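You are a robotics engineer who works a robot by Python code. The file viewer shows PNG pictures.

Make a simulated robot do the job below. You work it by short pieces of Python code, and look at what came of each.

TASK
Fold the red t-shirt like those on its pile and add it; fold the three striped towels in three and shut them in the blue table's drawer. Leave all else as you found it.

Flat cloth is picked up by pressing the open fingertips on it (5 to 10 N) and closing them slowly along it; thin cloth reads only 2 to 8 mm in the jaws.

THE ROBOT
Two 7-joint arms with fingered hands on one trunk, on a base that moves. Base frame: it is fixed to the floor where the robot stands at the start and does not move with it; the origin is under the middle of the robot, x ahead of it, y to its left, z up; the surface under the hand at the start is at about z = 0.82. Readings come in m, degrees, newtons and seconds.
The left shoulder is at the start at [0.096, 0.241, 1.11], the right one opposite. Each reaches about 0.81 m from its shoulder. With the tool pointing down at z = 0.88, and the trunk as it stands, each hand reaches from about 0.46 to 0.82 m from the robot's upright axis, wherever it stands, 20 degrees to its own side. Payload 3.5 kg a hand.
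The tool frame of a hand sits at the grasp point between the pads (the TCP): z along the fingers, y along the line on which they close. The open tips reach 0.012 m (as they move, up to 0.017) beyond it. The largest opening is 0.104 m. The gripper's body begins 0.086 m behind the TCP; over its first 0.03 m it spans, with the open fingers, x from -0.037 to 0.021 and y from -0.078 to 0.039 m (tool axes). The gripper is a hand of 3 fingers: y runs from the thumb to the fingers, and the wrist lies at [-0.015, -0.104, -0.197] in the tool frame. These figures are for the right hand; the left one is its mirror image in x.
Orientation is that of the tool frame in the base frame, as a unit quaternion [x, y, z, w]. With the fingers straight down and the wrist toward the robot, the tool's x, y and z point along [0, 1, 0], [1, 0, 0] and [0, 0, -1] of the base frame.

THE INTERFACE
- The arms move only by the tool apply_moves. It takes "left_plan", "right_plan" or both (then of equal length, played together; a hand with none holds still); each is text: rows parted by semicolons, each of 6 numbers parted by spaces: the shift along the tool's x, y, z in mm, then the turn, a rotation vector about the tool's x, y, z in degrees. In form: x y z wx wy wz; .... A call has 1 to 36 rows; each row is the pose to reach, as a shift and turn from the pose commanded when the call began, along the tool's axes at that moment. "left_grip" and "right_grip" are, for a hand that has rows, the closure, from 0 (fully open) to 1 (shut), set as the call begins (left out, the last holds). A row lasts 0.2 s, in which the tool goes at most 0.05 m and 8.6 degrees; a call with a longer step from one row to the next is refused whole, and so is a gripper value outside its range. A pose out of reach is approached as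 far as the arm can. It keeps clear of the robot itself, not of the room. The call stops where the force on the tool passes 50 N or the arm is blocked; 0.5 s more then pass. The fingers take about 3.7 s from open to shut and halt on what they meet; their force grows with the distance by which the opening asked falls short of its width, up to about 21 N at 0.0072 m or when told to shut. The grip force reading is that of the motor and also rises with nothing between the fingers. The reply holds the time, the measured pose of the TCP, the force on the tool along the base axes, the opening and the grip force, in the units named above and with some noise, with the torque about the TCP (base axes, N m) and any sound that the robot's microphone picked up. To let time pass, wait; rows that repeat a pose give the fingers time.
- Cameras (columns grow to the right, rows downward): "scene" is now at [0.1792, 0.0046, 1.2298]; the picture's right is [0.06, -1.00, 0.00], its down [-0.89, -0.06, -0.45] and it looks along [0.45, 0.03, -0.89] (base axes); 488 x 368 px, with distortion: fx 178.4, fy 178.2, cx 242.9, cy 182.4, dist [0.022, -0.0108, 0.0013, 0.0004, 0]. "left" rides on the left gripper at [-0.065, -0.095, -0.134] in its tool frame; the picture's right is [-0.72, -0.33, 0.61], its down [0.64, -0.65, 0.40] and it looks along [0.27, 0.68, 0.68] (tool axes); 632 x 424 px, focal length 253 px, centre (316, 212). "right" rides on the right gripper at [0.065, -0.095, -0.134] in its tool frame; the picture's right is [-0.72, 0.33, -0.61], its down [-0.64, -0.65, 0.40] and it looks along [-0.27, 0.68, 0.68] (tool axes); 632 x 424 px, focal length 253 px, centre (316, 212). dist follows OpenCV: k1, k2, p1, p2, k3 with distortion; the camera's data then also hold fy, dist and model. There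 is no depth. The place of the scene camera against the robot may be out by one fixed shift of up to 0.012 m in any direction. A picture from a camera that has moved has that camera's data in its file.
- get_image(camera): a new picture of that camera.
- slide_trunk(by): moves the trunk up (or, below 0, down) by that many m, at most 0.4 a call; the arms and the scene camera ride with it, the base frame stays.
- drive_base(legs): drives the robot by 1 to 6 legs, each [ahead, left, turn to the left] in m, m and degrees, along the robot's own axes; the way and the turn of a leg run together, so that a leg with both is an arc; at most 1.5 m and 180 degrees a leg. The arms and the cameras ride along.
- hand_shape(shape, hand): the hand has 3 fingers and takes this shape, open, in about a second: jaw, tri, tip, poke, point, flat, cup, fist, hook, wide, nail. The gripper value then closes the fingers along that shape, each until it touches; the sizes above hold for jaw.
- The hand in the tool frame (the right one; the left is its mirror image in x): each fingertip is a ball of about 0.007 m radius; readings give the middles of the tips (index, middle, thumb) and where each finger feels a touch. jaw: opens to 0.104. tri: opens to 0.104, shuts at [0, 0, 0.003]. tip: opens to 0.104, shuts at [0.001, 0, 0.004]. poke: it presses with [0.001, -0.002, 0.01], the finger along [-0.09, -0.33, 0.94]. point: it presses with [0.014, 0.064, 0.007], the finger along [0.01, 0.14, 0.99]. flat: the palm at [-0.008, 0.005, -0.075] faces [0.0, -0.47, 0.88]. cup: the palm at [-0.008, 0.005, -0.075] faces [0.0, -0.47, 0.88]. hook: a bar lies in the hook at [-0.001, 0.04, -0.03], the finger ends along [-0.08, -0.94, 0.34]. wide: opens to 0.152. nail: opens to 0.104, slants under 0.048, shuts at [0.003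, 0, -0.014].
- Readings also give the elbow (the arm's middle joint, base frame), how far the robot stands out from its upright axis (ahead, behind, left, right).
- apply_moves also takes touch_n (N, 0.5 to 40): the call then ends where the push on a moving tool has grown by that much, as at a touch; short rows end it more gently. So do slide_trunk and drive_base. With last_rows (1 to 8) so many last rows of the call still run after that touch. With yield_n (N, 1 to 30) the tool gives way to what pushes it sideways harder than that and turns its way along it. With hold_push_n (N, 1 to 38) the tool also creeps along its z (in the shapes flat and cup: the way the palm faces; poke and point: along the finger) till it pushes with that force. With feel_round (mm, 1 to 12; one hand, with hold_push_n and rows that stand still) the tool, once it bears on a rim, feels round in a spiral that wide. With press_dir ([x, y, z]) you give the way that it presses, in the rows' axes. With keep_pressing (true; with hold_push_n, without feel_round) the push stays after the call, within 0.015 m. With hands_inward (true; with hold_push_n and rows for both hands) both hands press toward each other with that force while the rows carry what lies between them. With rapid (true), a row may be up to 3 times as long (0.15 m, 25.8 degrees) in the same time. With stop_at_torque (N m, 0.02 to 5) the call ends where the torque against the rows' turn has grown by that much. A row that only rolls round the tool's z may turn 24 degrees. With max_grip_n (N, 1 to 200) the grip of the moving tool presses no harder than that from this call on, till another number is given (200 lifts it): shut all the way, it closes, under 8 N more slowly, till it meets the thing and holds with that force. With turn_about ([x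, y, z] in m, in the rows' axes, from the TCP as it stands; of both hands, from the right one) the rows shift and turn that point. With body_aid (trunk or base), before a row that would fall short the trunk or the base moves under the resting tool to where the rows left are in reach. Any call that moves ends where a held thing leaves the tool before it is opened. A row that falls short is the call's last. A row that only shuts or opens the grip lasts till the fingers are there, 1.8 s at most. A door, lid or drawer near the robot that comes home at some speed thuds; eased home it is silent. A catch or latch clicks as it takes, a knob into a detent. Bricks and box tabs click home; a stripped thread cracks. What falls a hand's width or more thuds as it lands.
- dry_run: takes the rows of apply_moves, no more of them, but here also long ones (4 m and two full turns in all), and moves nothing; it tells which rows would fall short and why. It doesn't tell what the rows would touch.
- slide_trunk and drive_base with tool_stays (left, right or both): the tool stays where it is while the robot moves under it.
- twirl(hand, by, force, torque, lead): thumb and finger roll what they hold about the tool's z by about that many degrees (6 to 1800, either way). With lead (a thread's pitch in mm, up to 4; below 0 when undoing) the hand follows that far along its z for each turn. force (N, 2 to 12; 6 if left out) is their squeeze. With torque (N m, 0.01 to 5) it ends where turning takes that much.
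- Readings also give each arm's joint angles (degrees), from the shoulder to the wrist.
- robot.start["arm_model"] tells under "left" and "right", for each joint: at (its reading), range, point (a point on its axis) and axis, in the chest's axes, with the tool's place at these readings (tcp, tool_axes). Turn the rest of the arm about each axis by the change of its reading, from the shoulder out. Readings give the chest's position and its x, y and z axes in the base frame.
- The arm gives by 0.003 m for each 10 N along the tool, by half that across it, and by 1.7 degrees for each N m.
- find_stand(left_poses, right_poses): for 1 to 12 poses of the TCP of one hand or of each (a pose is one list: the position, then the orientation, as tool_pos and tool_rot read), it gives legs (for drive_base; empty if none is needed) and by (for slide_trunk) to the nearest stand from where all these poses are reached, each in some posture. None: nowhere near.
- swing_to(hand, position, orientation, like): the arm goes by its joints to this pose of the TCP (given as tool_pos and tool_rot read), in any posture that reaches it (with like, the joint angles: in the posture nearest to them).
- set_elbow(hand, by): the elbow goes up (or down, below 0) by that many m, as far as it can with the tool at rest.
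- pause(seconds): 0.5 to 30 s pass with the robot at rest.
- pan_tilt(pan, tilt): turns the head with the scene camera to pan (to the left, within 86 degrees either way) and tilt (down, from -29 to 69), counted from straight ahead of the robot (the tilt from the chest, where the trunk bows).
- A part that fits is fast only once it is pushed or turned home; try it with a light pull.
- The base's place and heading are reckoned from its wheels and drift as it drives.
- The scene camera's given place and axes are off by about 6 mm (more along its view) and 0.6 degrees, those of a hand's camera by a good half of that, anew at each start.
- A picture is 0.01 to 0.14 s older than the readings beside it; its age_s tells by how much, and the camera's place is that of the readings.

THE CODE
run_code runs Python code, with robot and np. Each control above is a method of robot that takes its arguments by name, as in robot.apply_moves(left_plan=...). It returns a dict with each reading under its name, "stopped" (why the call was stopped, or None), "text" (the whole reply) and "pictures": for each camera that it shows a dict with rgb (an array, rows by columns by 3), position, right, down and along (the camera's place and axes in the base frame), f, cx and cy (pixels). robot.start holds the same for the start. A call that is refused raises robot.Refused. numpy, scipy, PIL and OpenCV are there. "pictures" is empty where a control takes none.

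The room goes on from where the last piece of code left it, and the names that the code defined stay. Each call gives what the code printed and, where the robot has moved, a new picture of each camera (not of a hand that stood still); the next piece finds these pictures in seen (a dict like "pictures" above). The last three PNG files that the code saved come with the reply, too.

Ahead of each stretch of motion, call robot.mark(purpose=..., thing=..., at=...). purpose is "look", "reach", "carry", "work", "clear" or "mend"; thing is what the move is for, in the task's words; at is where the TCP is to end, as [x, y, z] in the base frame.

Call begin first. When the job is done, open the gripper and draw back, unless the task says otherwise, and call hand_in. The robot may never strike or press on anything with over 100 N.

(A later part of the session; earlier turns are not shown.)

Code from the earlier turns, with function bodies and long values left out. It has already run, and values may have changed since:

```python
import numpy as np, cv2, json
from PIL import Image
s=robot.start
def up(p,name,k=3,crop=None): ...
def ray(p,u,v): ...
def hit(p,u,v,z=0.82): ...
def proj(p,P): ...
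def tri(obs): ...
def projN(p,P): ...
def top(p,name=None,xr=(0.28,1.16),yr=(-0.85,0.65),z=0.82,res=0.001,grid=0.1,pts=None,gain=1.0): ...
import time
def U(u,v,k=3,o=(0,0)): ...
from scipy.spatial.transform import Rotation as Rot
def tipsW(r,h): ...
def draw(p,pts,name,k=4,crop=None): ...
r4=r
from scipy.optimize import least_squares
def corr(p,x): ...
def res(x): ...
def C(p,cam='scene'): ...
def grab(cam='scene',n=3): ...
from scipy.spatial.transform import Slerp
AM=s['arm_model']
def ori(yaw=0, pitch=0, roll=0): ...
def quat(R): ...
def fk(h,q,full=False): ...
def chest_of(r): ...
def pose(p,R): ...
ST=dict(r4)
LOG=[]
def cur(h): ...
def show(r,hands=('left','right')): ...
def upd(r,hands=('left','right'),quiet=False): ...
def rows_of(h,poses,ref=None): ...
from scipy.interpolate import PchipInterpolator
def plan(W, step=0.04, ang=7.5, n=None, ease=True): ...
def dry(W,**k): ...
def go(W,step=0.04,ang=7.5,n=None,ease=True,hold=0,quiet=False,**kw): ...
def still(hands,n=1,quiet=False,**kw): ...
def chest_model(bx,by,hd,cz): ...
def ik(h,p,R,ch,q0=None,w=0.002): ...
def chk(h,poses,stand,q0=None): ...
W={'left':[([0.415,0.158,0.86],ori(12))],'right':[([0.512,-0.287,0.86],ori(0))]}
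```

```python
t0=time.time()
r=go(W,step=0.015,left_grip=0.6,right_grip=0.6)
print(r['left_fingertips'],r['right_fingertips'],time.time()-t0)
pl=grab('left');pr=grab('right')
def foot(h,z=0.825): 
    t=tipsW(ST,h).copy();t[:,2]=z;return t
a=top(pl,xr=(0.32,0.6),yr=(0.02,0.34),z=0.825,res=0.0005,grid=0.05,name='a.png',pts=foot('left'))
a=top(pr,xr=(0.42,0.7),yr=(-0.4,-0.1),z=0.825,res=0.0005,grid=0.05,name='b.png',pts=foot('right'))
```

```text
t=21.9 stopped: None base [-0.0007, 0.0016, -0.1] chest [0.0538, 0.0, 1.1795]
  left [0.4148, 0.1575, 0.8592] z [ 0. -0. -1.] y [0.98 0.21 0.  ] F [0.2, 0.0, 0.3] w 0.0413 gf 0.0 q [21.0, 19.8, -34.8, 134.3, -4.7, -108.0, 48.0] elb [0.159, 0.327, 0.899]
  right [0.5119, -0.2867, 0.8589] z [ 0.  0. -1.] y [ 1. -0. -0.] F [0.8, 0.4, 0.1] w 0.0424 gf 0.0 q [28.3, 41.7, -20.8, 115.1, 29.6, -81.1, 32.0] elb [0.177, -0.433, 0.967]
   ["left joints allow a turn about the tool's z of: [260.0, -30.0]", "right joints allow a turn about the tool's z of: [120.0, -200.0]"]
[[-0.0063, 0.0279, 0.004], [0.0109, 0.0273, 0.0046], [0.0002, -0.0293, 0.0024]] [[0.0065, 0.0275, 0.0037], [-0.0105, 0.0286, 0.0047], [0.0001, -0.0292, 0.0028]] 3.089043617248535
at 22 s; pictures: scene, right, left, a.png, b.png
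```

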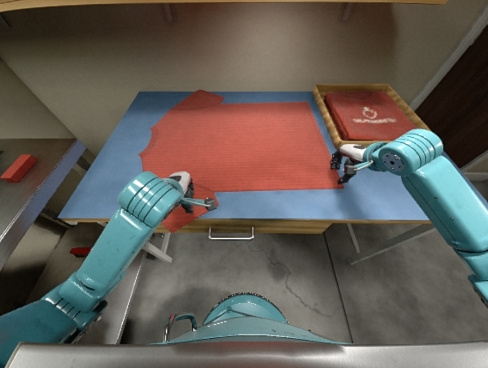

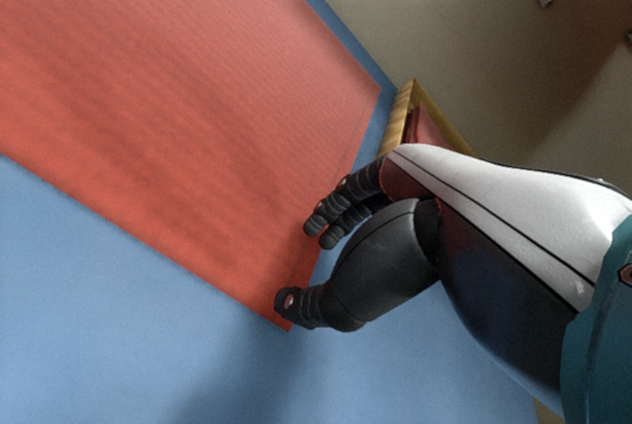

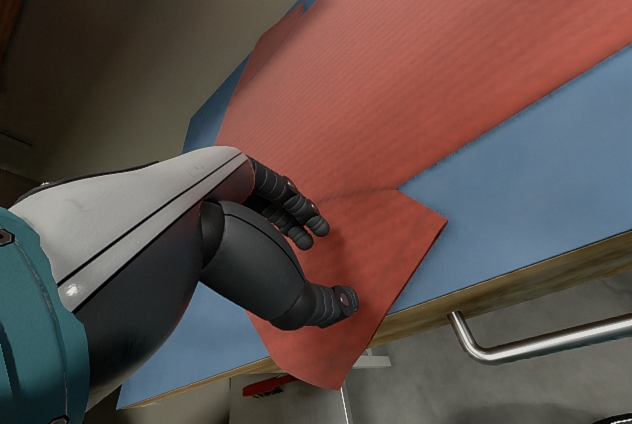

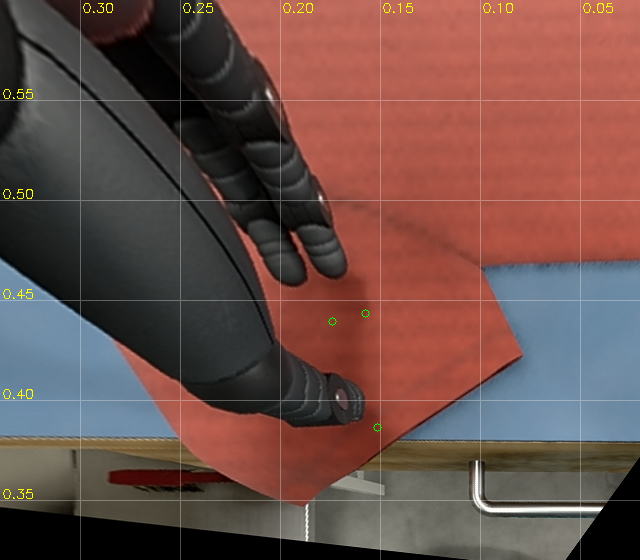

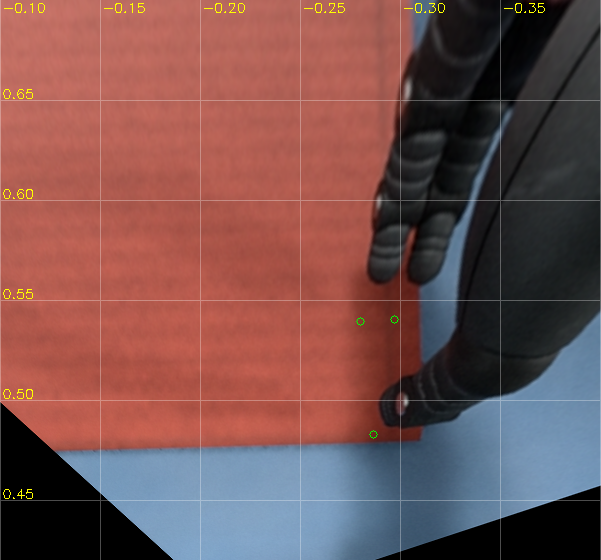

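```python
r=go({'left':[([0.420,0.160,0.843],ori(12,1.8))],'right':[([0.515,-0.286,0.843],ori(0,1.8))]},step=0.012,quiet=True)
r=still(['left','right'],n=7,hold_push_n=7)
print(r['left_fingertips'],r['right_fingertips'])
```

```text
t=24.2 stopped: None base [-0.0007, 0.0016, -0.1] chest [0.0528, 0.0001, 1.1797]
  left [0.4204, 0.1602, 0.8327] z [ 0.03  0.01 -1.  ] y [0.98 0.2  0.03] F [0.3, -0.3, 6.9] w 0.0416 gf 0.0 q [17.9, 21.5, -35.5, 130.9, -6.5, -100.4, 49.1] elb [0.143, 0.335, 0.897]
  right [0.5154, -0.2855, 0.8334] z [ 0.02 -0.   -1.  ] y [1.   0.01 0.02] F [-0.7, 0.8, 8.4] w 0.0427 gf 0.1 q [25.6, 40.6, -21.9, 112.6, 26.2, -75.6, 31.6] elb [0.168, -0.429, 0.959]
   ['left_mean force: [-0.04, 0.06, 3.1]', 'right_mean force: [0.03, 0.75, 3.34]', "left joints allow a turn about the tool's z of: [260.0, -40.0]", "right joints allow a turn about the tool's z of: [200.0, -200.0]"]
[[-0.0063, 0.0279, 0.004], [0.0109, 0.0273, 0.0046], [0.0002, -0.0293, 0.0024]] [[0.0065, 0.0275, 0.0037], [-0.0105, 0.0286, 0.0047], [0.0001, -0.0292, 0.0028]]
at 24 s; pictures: scene, right, left
```

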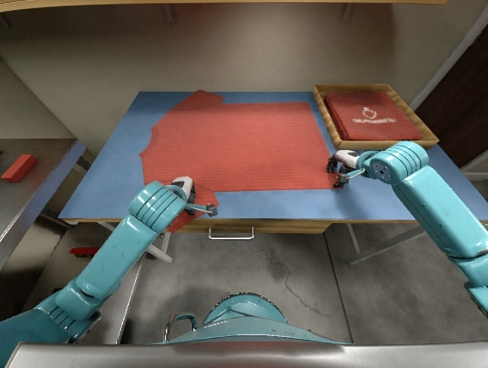

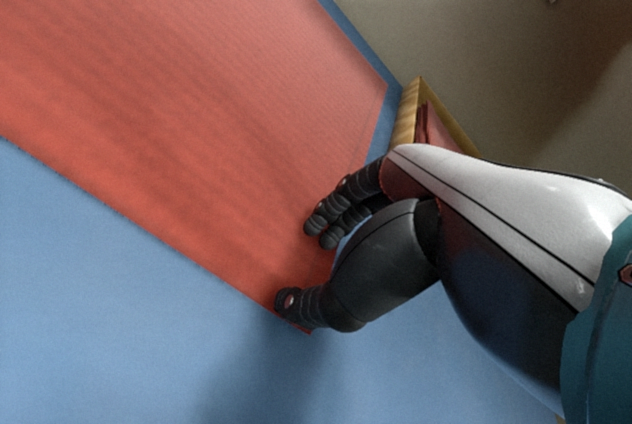

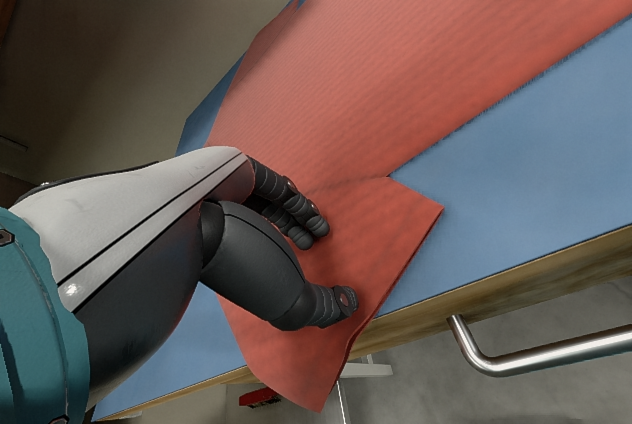

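```python
r=still(['left','right'],n=9,hold_push_n=7,left_grip=1,right_grip=1)
print(r['left_fingertips'],r['right_fingertips'])
def zoomhands(name='a.png',hands=('left','right'),k=4):
    ims=[]
    for h in hands:
        p=grab(h,2);c=(230,150,440,370) if h=='left' else (192,150,402,370)
        ims.append(cv2.resize(p['rgb'][c[1]:c[3],c[0]:c[2]],None,fx=k,fy=k,interpolation=cv2.INTER_CUBIC))
    Image.fromarray(np.hstack(ims)).save(name)
zoomhands(k=3)
```

```text
t=28.8 stopped: None base [-0.0007, 0.0016, -0.1] chest [0.0526, 0.0002, 1.1796]
  left [0.4206, 0.1604, 0.8314] z [ 0.03  0.01 -1.  ] y [0.98 0.2  0.03] F [1.1, -1.0, 6.4] w 0.0 gf 21.0 q [17.6, 21.6, -35.7, 130.8, -7.0, -99.9, 49.2] elb [0.142, 0.336, 0.897]
  right [0.5142, -0.2852, 0.8324] z [ 0.02 -0.   -1.  ] y [1.   0.01 0.02] F [-3.8, 2.1, 8.1] w 0.0 gf 21.5 q [25.3, 40.7, -21.9, 112.7, 26.2, -75.4, 31.6] elb [0.167, -0.429, 0.959]
   ['left_mean force: [0.78, -1.22, 7.09]', 'right_mean force: [-3.24, 1.64, 6.97]', "left joints allow a turn about the tool's z of: [260.0, -40.0]", "right joints allow a turn about the tool's z of: [200.0, -200.0]"]
[[-0.005, -0.0042, 0.0024], [0.0116, -0.0033, 0.0029], [0.0, -0.012, 0.0001]] [[0.0061, -0.0027, 0.002], [-0.0089, -0.0031, 0.0011], [-0.0001, -0.0162, 0.0022]]
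at 29 s; pictures: scene, right, left, a.png
```

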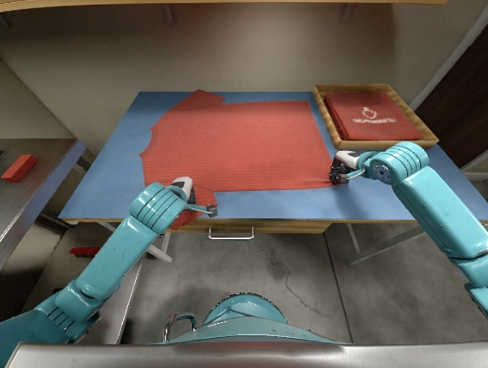

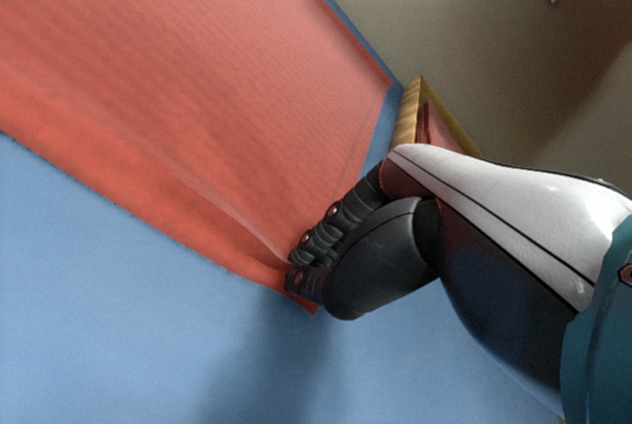

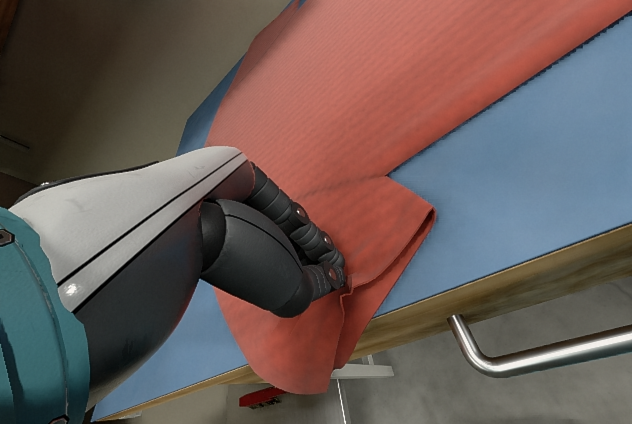

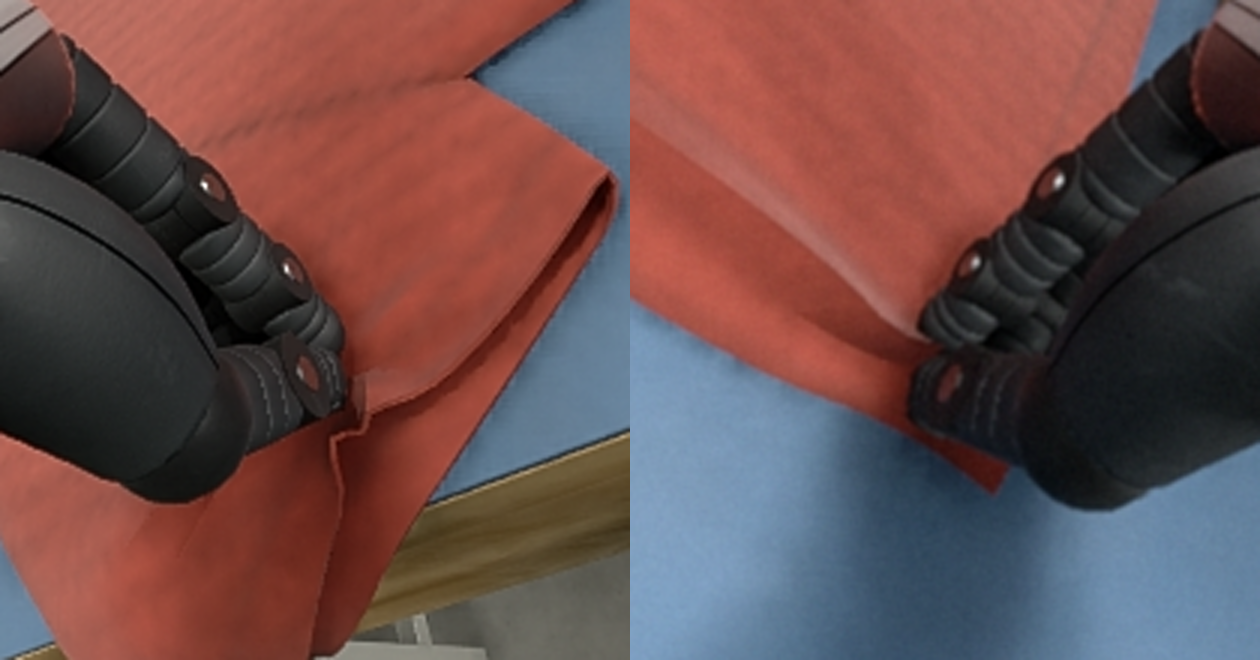

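```python
robot.mark(purpose='work',thing='red t-shirt: fold the near side in',at=[0.73,0.16,0.85])
r=go({'left':[([0.425,0.160,0.875],ori(10,0))],'right':[([0.517,-0.285,0.865],ori(0,0))]},step=0.015)
print(r['left_fingertips'],r['right_fingertips'])
zoomhands(k=3)
top(grab(),'b.png',z=0.825,yr=(-0.5,0.55))
```

```text
t=30.2 stopped: None base [-0.0007, 0.0016, -0.1] chest [0.0538, 0.0001, 1.1795]
  left [0.4257, 0.1604, 0.872] z [-0.  0. -1.] y [0.98 0.18 0.  ] F [-0.3, -0.1, -0.2] w 0.0 gf 20.8 q [23.7, 19.4, -32.7, 133.6, -1.5, -109.0, 44.8] elb [0.172, 0.326, 0.903]
  right [0.5175, -0.2853, 0.862] z [ 0.01 -0.   -1.  ] y [1.   0.01 0.01] F [0.1, 0.5, -1.4] w 0.0 gf 21.5 q [29.4, 41.1, -21.1, 114.4, 29.4, -81.2, 31.4] elb [0.182, -0.431, 0.967]
   ["left joints allow a turn about the tool's z of: [260.0, -10.0]", "right joints allow a turn about the tool's z of: [130.0, -200.0]"]
[[-0.005, -0.0042, 0.0024], [0.0106, -0.0019, 0.004], [0.0004, -0.0112, 0.0013]] [[0.0056, -0.0019, 0.0025], [-0.0088, -0.0031, 0.0019], [0.0003, -0.0148, 0.0012]]
at 31 s; pictures: scene, right, left, a.png, b.png
```

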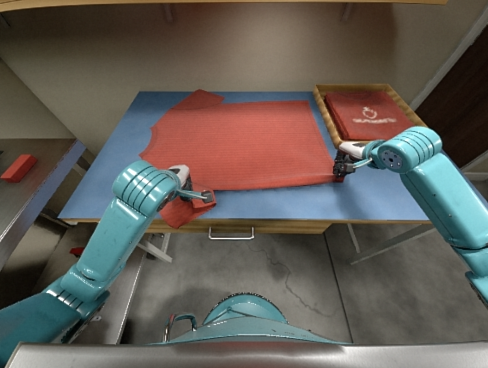

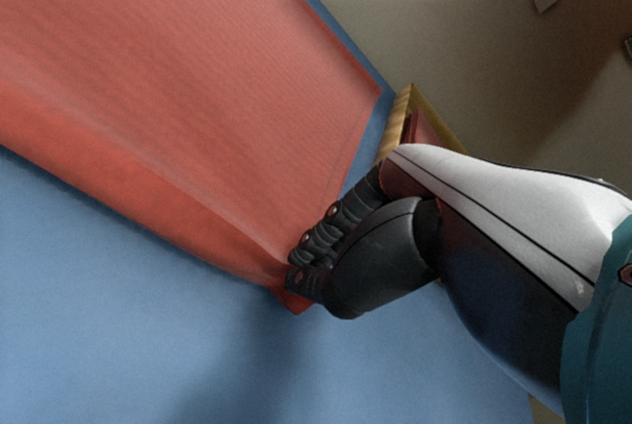

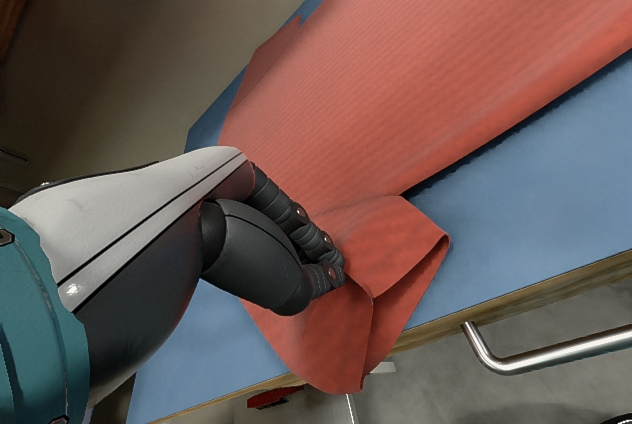

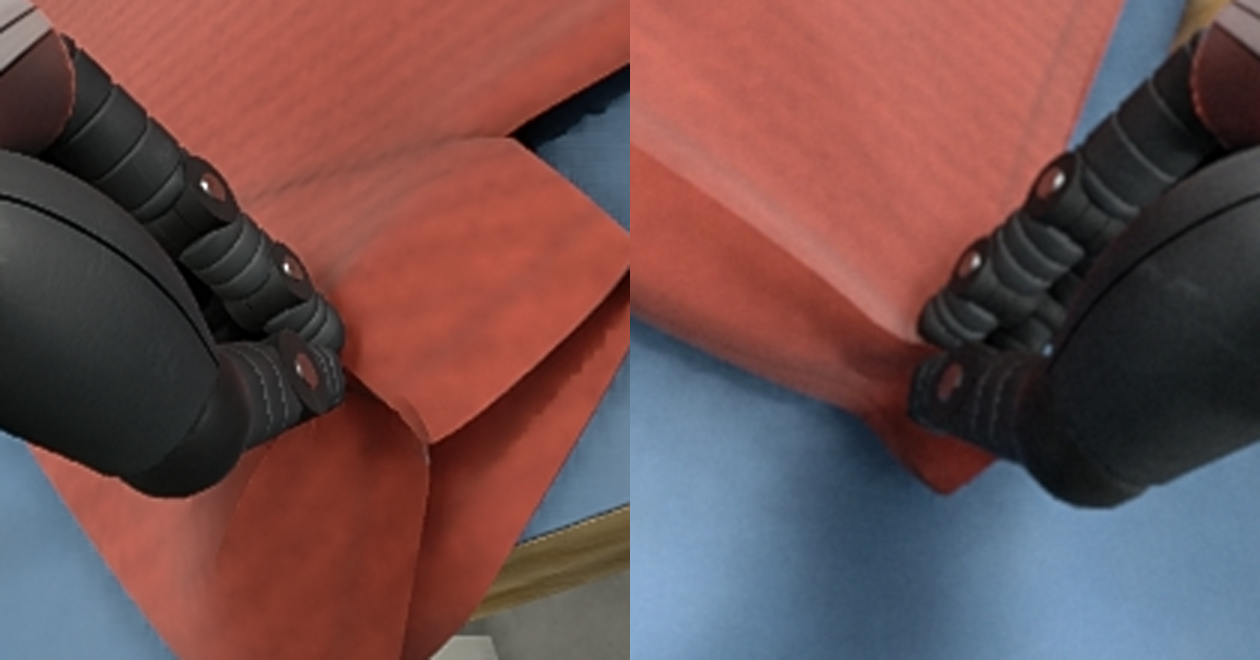

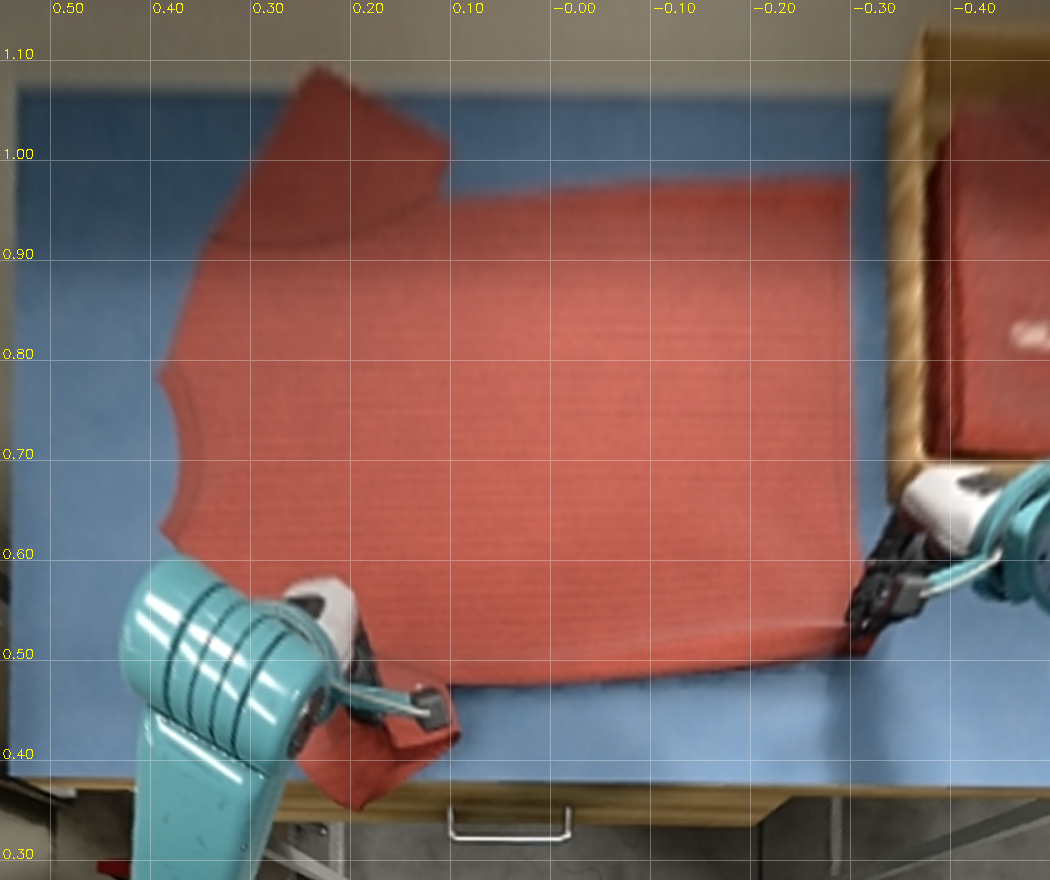

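```python
W={'left':[([0.47,0.162,0.94],ori(5,5)),([0.56,0.165,0.975],ori(0,0)),([0.64,0.168,0.96],ori(0,-8))],
   'right':[([0.54,-0.285,0.895],ori(0,0)),([0.585,-0.284,0.908],ori(0,-8)),([0.63,-0.283,0.90],ori(0,-15))]}
d=dry(W,step=0.025)
if 'every row is in reach' in d['text']:
    r=go(W,step=0.025)
    p=grab();top(p,'b.png',z=0.825,yr=(-0.5,0.55));up(p,'a.png',k=5,crop=(110,70,400,240))
```

```text
12 rows; every row is in reach
left fingertips at the last pose, as now bent (base frame): [[0.636, 0.162, 0.957], [0.638, 0.178, 0.955], [0.629, 0.167, 0.959]]
right fingertips at the last pose, as now bent (base frame): [[0.628, -0.278, 0.898], [0.627, -0.293, 0.898], [0.615, -0.284, 0.901]]
t=33.6 stopped: None base [-0.0007, 0.0016, -0.1] chest [0.0537, -0.0, 1.1799]
  left [0.6407, 0.1669, 0.958] z [-0.14 -0.   -0.99] y [ 0.99 -0.01 -0.14] F [-0.4, 0.1, -0.1] w 0.0 gf 21.2 q [67.3, 12.8, -31.2, 74.9, 25.4, -95.4, 25.3] elb [0.34, 0.293, 1.044]
  right [0.63, -0.2837, 0.8991] z [-0.26  0.   -0.97] y [ 0.97 -0.   -0.26] F [1.0, 0.9, -1.1] w 0.0 gf 21.3 q [63.7, 25.1, -29.9, 68.1, 35.4, -89.4, 15.3] elb [0.317, -0.355, 1.038]
   ["left joints allow a turn about the tool's z of: [70.0, -70.0]", "right joints allow a turn about the tool's z of: [70.0, -50.0]"]
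at 35 s; pictures: scene, right, left, b.png, a.png
```

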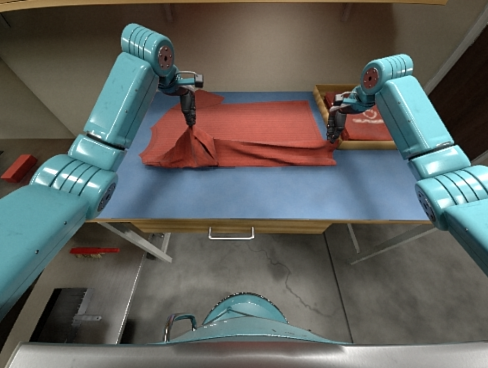

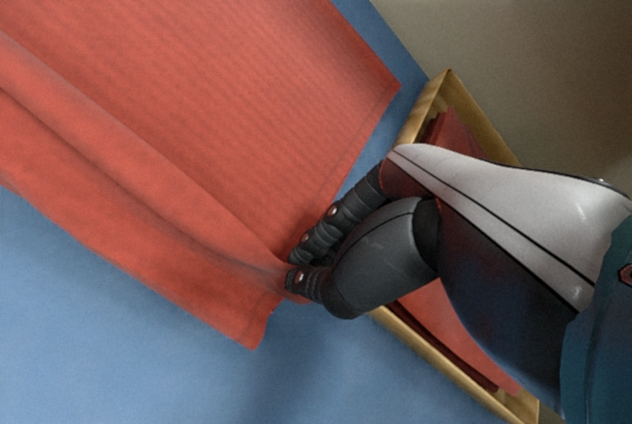

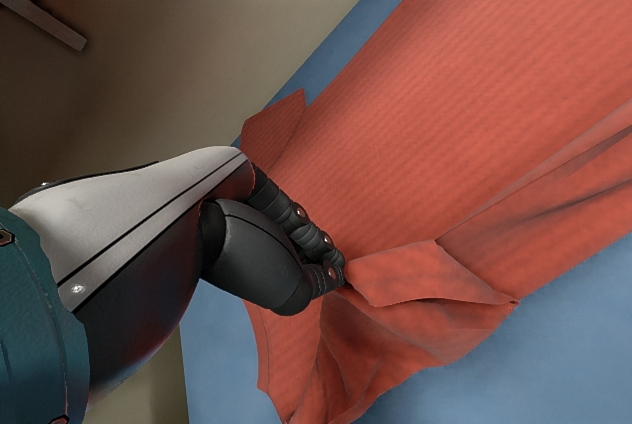

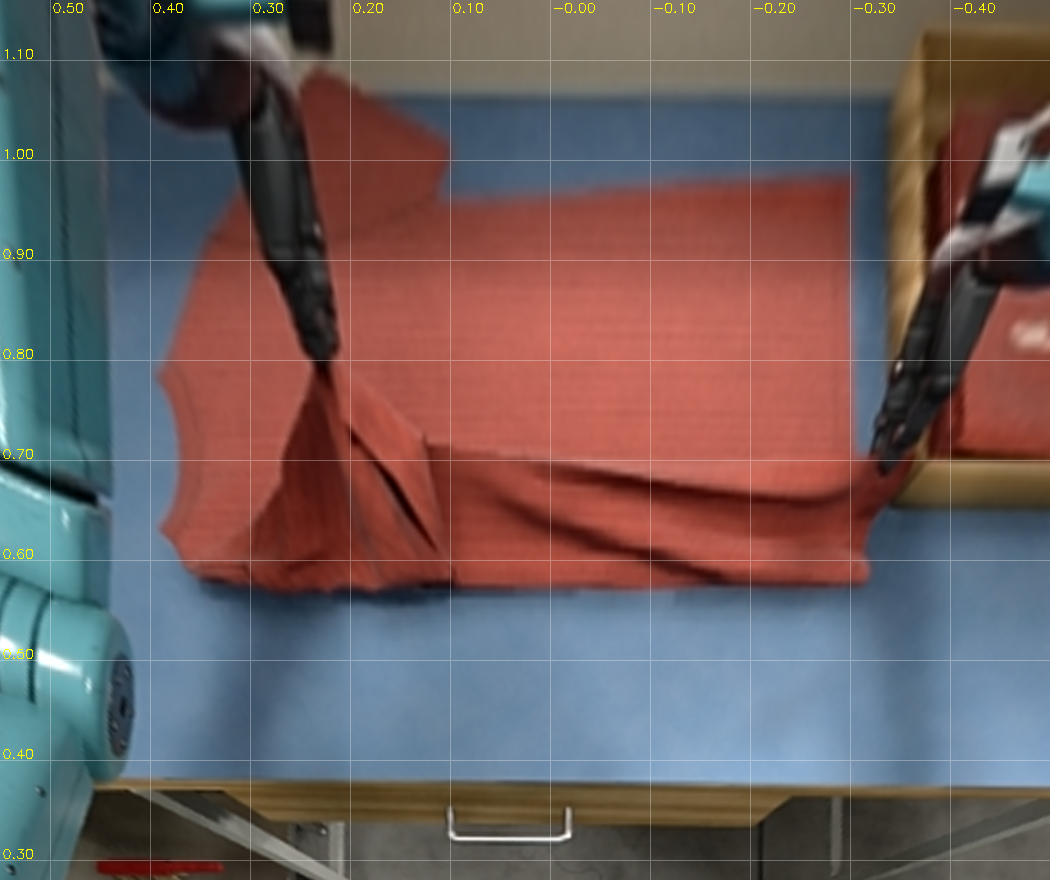

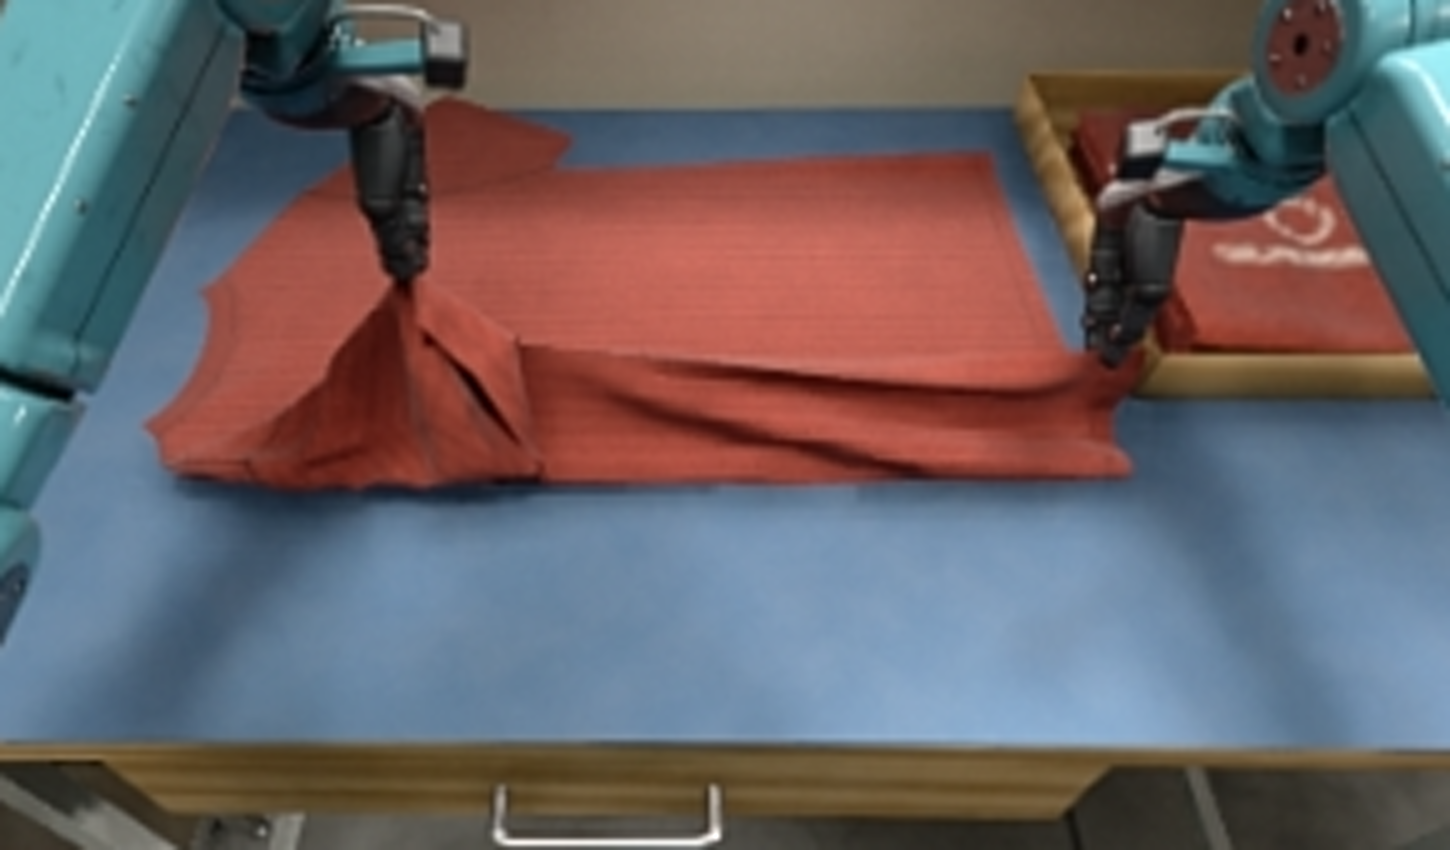

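```python
W={'left':[([0.70,0.168,0.915],ori(0,-6)),([0.745,0.168,0.855],ori(0,-3))],
   'right':[([0.675,-0.283,0.878],ori(0,-15)),([0.70,-0.282,0.848],ori(0,-12))]}
d=dry(W,step=0.02)
if 'every row is in reach' in d['text']:
    r=go(W,step=0.02)
    p=grab();top(p,'b.png',z=0.828,yr=(-0.5,0.55));up(p,'a.png',k=5,crop=(110,70,400,240))
```

```text
9 rows; left hand would fall short: row 8, 9 (row 8: the arm is stretched; short by 0.008 m and 0.0 degrees; the last pose is in reach with the trunk moved by -0.15 m; with body_aid the robot looks for a place from which the rows are in reach)
left fingertips at the last pose, as now bent (base frame): [[0.74, 0.163, 0.853], [0.742, 0.179, 0.851], [0.733, 0.168, 0.855]]
right fingertips at the last pose, as now bent (base frame): [[0.697, -0.277, 0.846], [0.696, -0.292, 0.846], [0.685, -0.282, 0.849]]
at 35 s; pictures: scene
```

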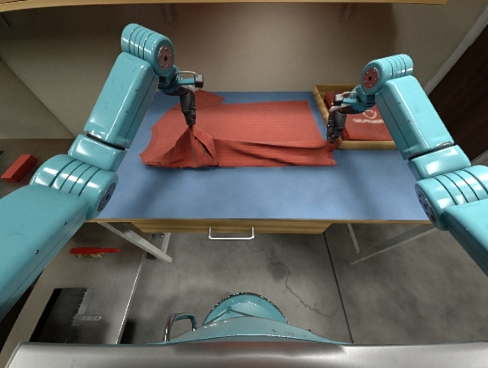

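```python
W={'left':[([0.70,0.168,0.915],ori(0,-2)),([0.748,0.168,0.855],ori(0,5))],
   'right':[([0.675,-0.283,0.878],ori(0,-14)),([0.70,-0.282,0.848],ori(0,-10))]}
d=dry(W,step=0.02)
if 'every row is in reach' in d['text']:
    r=go(W,step=0.02)
    p=grab();top(p,'b.png',z=0.828,yr=(-0.5,0.55));up(p,'a.png',k=5,crop=(110,70,400,240))
```

```text
9 rows; every row is in reach
left fingertips at the last pose, as now bent (base frame): [[0.744, 0.163, 0.853], [0.746, 0.179, 0.851], [0.737, 0.168, 0.853]]
right fingertips at the last pose, as now bent (base frame): [[0.698, -0.277, 0.846], [0.696, -0.292, 0.846], [0.685, -0.282, 0.848]]
t=36.8 stopped: None base [-0.0007, 0.0016, -0.1] chest [0.0537, -0.0001, 1.1799]
  left [0.7471, 0.1683, 0.8551] z [ 0.09 -0.   -1.  ] y [1.   0.01 0.09] F [-1.0, 0.0, 0.4] w 0.0 gf 21.4 q [71.2, 3.2, -33.3, 34.0, 17.6, -51.4, 19.9] elb [0.353, 0.242, 1.06]
  right [0.6995, -0.2827, 0.8479] z [-0.18 -0.   -0.98] y [ 0.98 -0.   -0.18] F [0.6, 0.7, -0.5] w 0.0 gf 20.8 q [73.5, 14.1, -31.8, 32.5, 32.2, -65.5, 4.5] elb [0.352, -0.3, 1.074]
   ["left joints allow a turn about the tool's z of: [20.0, -20.0]", "right joints allow a turn about the tool's z of: [30.0, -10.0]"]
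at 37 s; pictures: scene, right, left, b.png, a.png
```

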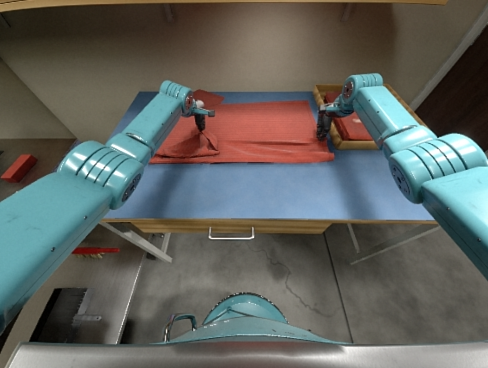

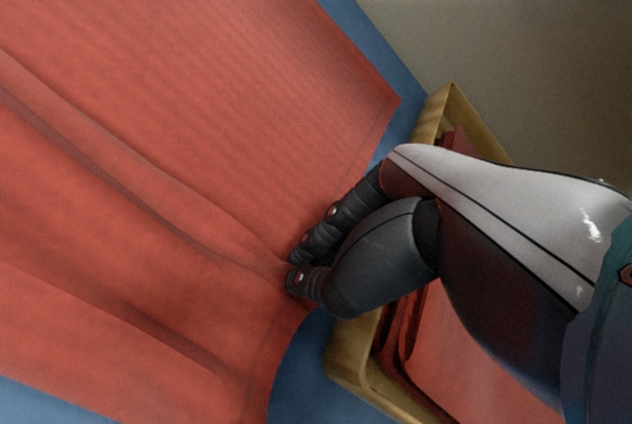

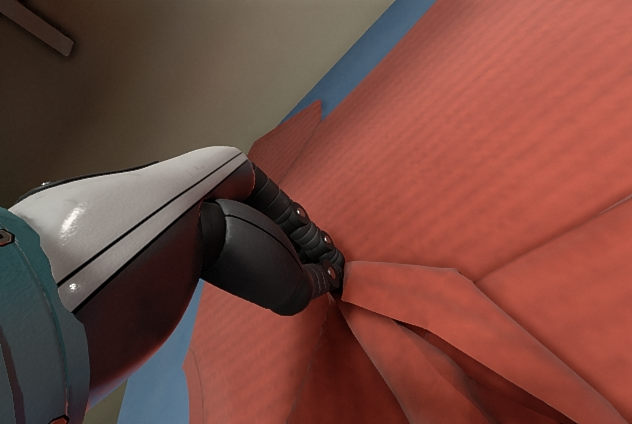

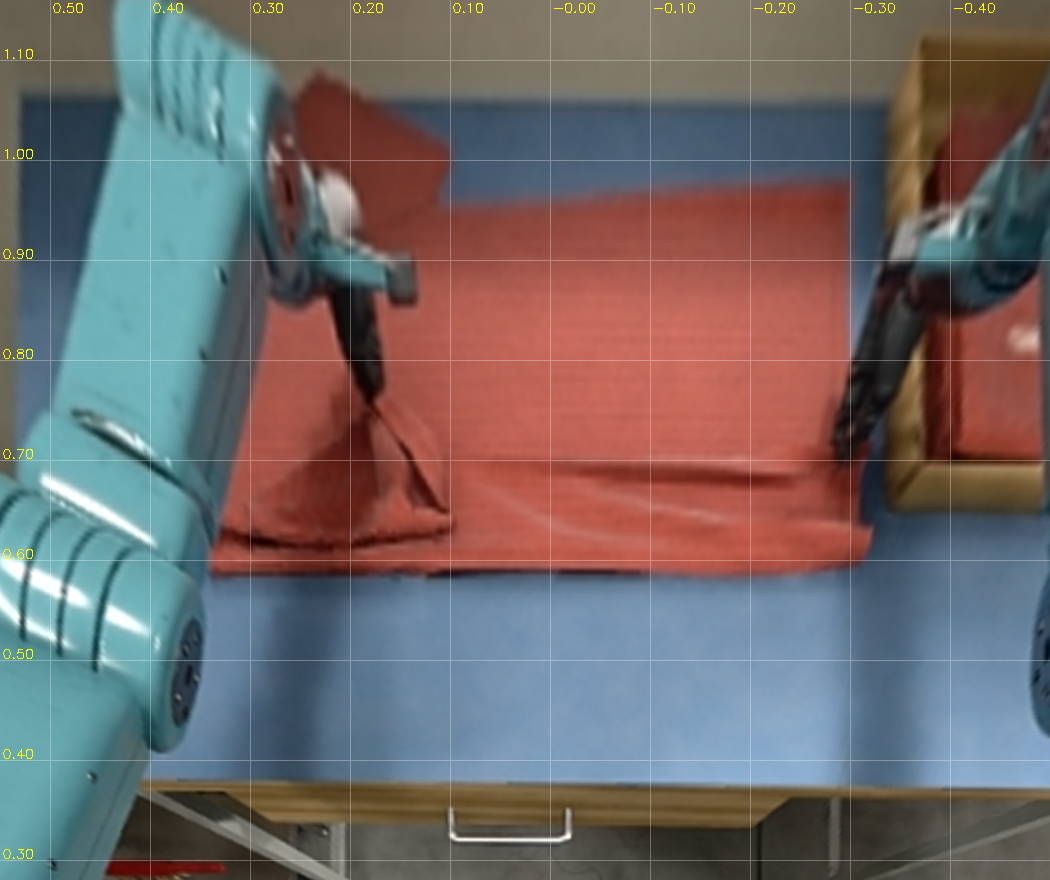

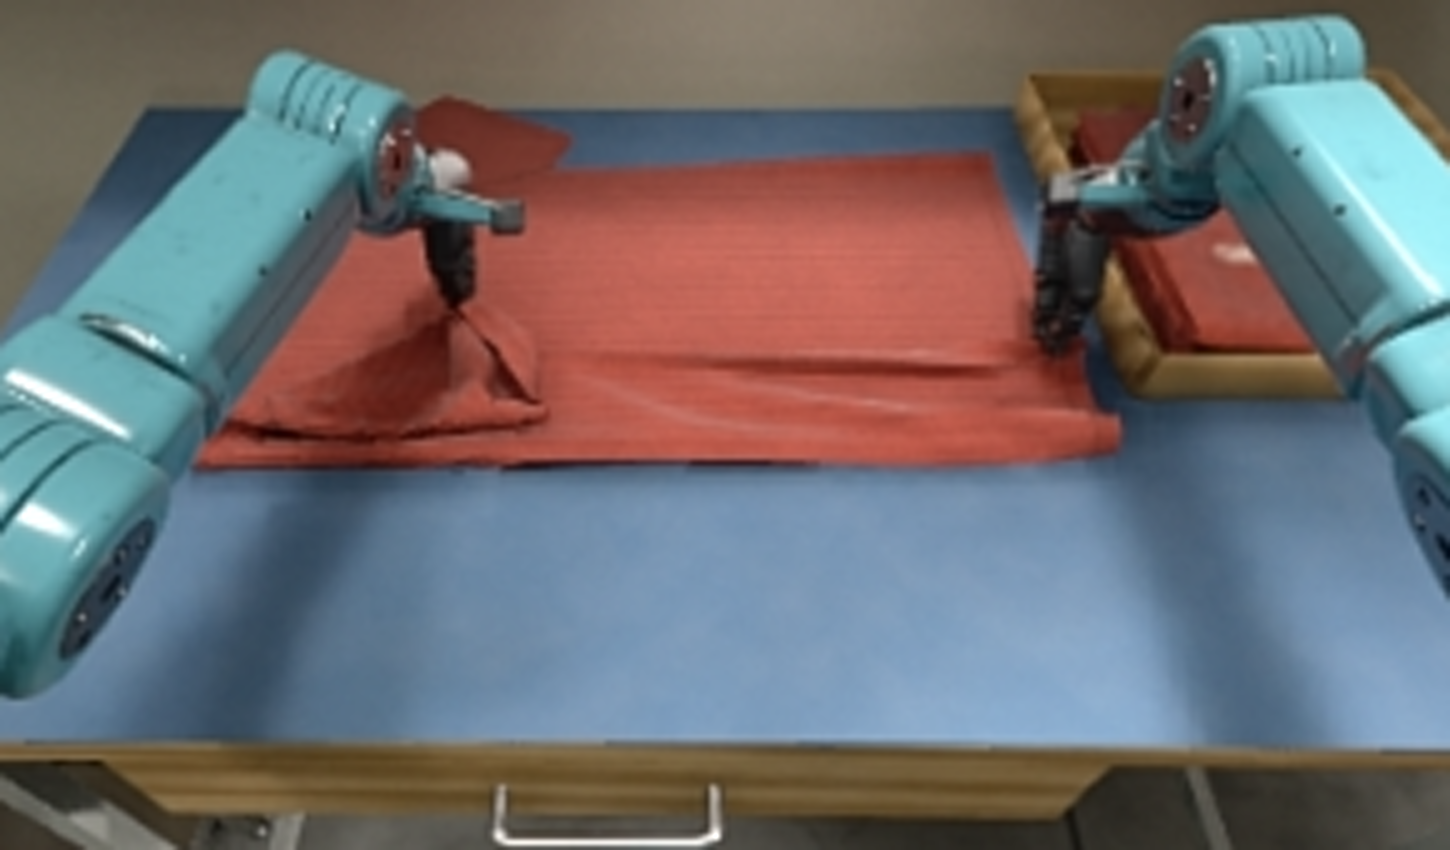

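```python
robot.mark(purpose='clear',thing='red t-shirt',at=[0.76,0.168,0.93])
r=go({'left':[([0.762,0.168,0.856],ori(0,10))],'right':[([0.716,-0.282,0.848],ori(0,-3))]},n=4,left_grip=0.6,right_grip=0.6,quiet=True)
r=go({'left':[([0.775,0.18,0.93],ori(0,14))],'right':[([0.73,-0.28,0.92],ori(0,2))]},step=0.03)
p=grab();top(p,'b.png',z=0.828,yr=(-0.5,0.55));up(p,'a.png',k=5,crop=(110,70,400,240))
```

```text
t=39.4 stopped: None base [-0.0007, 0.0016, -0.1] chest [0.0538, -0.0, 1.1799]
  left [0.7753, 0.1801, 0.9297] z [ 0.24  0.   -0.97] y [0.97 0.   0.24] F [-0.3, 0.0, 0.1] w 0.0402 gf 0.1 q [72.9, 6.4, -32.1, 42.8, 15.9, -52.3, 20.5] elb [0.356, 0.259, 1.068]
  right [0.7309, -0.2796, 0.9196] z [ 0.04 -0.   -1.  ] y [ 1.   -0.    0.04] F [0.2, 0.4, -0.1] w 0.0424 gf 0.1 q [71.8, 18.1, -30.2, 48.6, 29.4, -65.6, 9.8] elb [0.345, -0.32, 1.068]
   ["left joints allow a turn about the tool's z of: [30.0, -30.0]", "right joints allow a turn about the tool's z of: [50.0, -30.0]"]
at 39 s; pictures: scene, right, left, b.png, a.png
```

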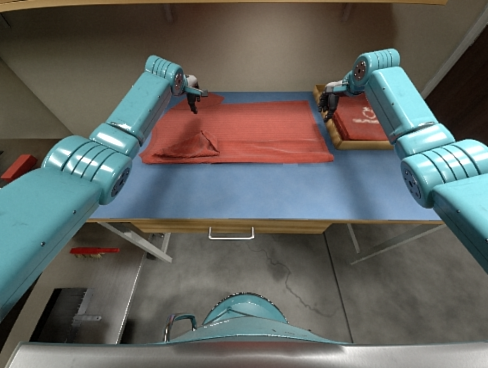

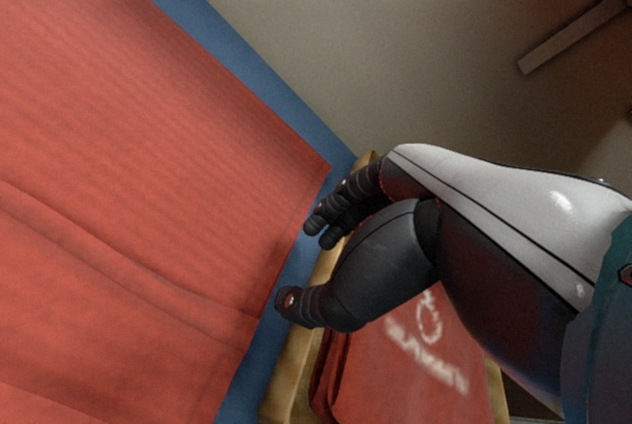

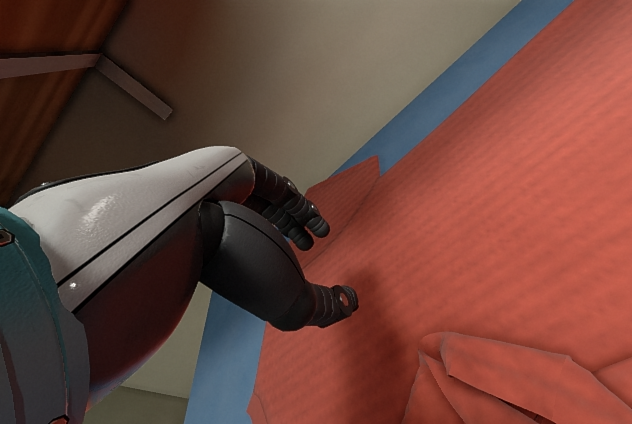

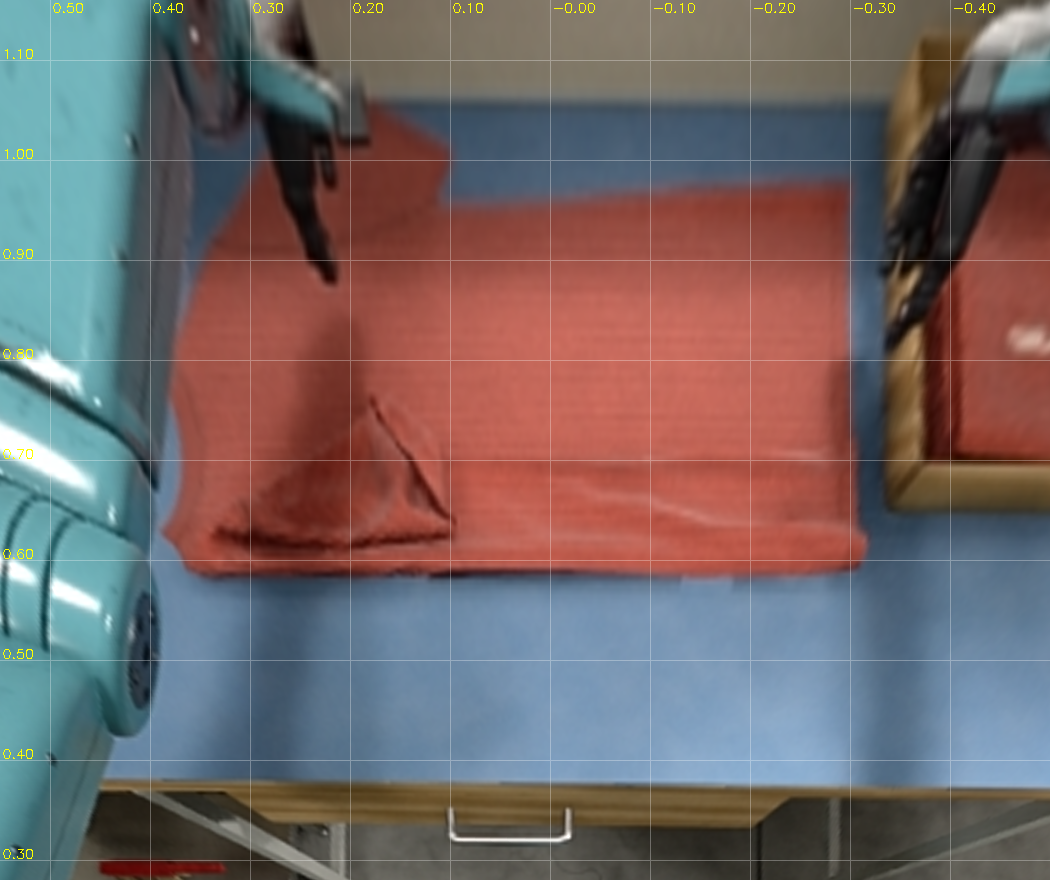

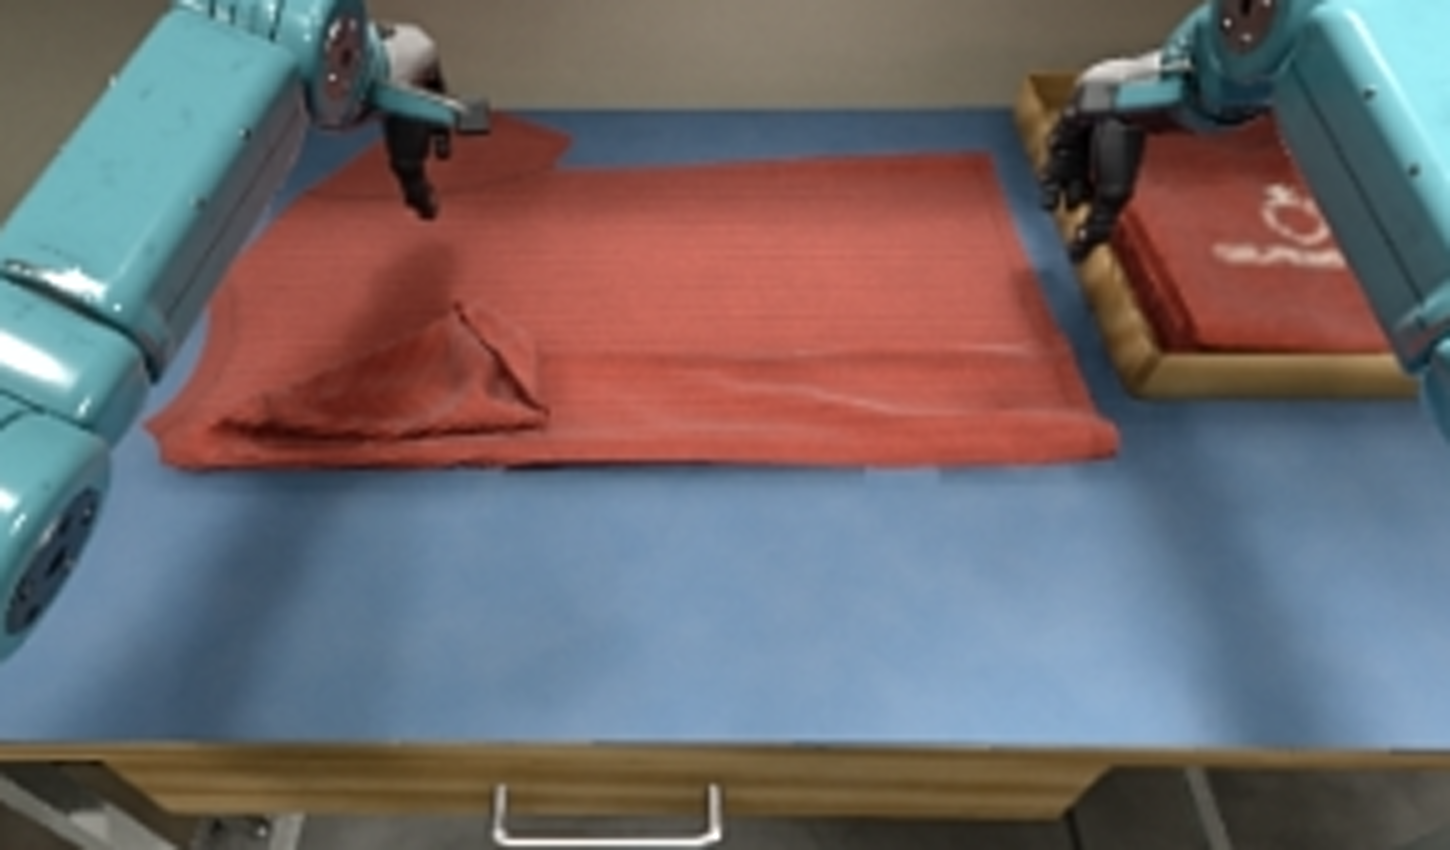

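```python
for lp,ly,rp in [([1.031,0.243,0.833],-10,[0.942,-0.275,0.833]),([1.01,0.24,0.833],-10,[0.942,-0.275,0.833]),([0.98,0.24,0.833],0,[0.942,-0.275,0.833]),([0.95,0.24,0.833],0,[0.942,-0.275,0.833]),([1.0,0.2,0.833],0,[0.9,-0.275,0.833])]:
    o=robot.find_stand(left_poses=[pose(lp,ori(ly,2))],right_poses=[pose(rp,ori(0,2))]);print(lp,rp,o['legs'],o['by'])
for x in (0.95,1.0,1.05,1.08,1.1,1.12,1.15):
    o=robot.find_stand(left_poses=[pose([x,0.1,0.833],ori(0,2))]);print(x,o['legs'],o['by'])
p=grab();up(p,'a.png',k=4,crop=(90,200,400,368))
print(p['position'])
```

```text
[1.031, 0.243, 0.833] [0.942, -0.275, 0.833] None None
[1.01, 0.24, 0.833] [0.942, -0.275, 0.833] None None
[0.98, 0.24, 0.833] [0.942, -0.275, 0.833] None None
[0.95, 0.24, 0.833] [0.942, -0.275, 0.833] None None
[1.0, 0.2, 0.833] [0.9, -0.275, 0.833] None None
0.95 [[0.225, 0.0, 0.0], [0.0, 0.0, -30.0]] 0.0
1.0 [[0.225, 0.0, 0.0], [0.0, 0.0, -60.0]] 0.0
1.05 [[0.225, 0.075, 0.0], [0.0, 0.0, -60.0]] 0.0
1.08 [[0.225, 0.075, 0.0], [0.0, 0.0, -60.0]] 0.0
1.1 [[0.225, 0.075, 0.0], [0.0, 0.0, -60.0]] 0.0
1.12 None None
1.15 None None
[0.1693 0.0067 1.3037]
at 39 s; pictures: scene, a.png
```

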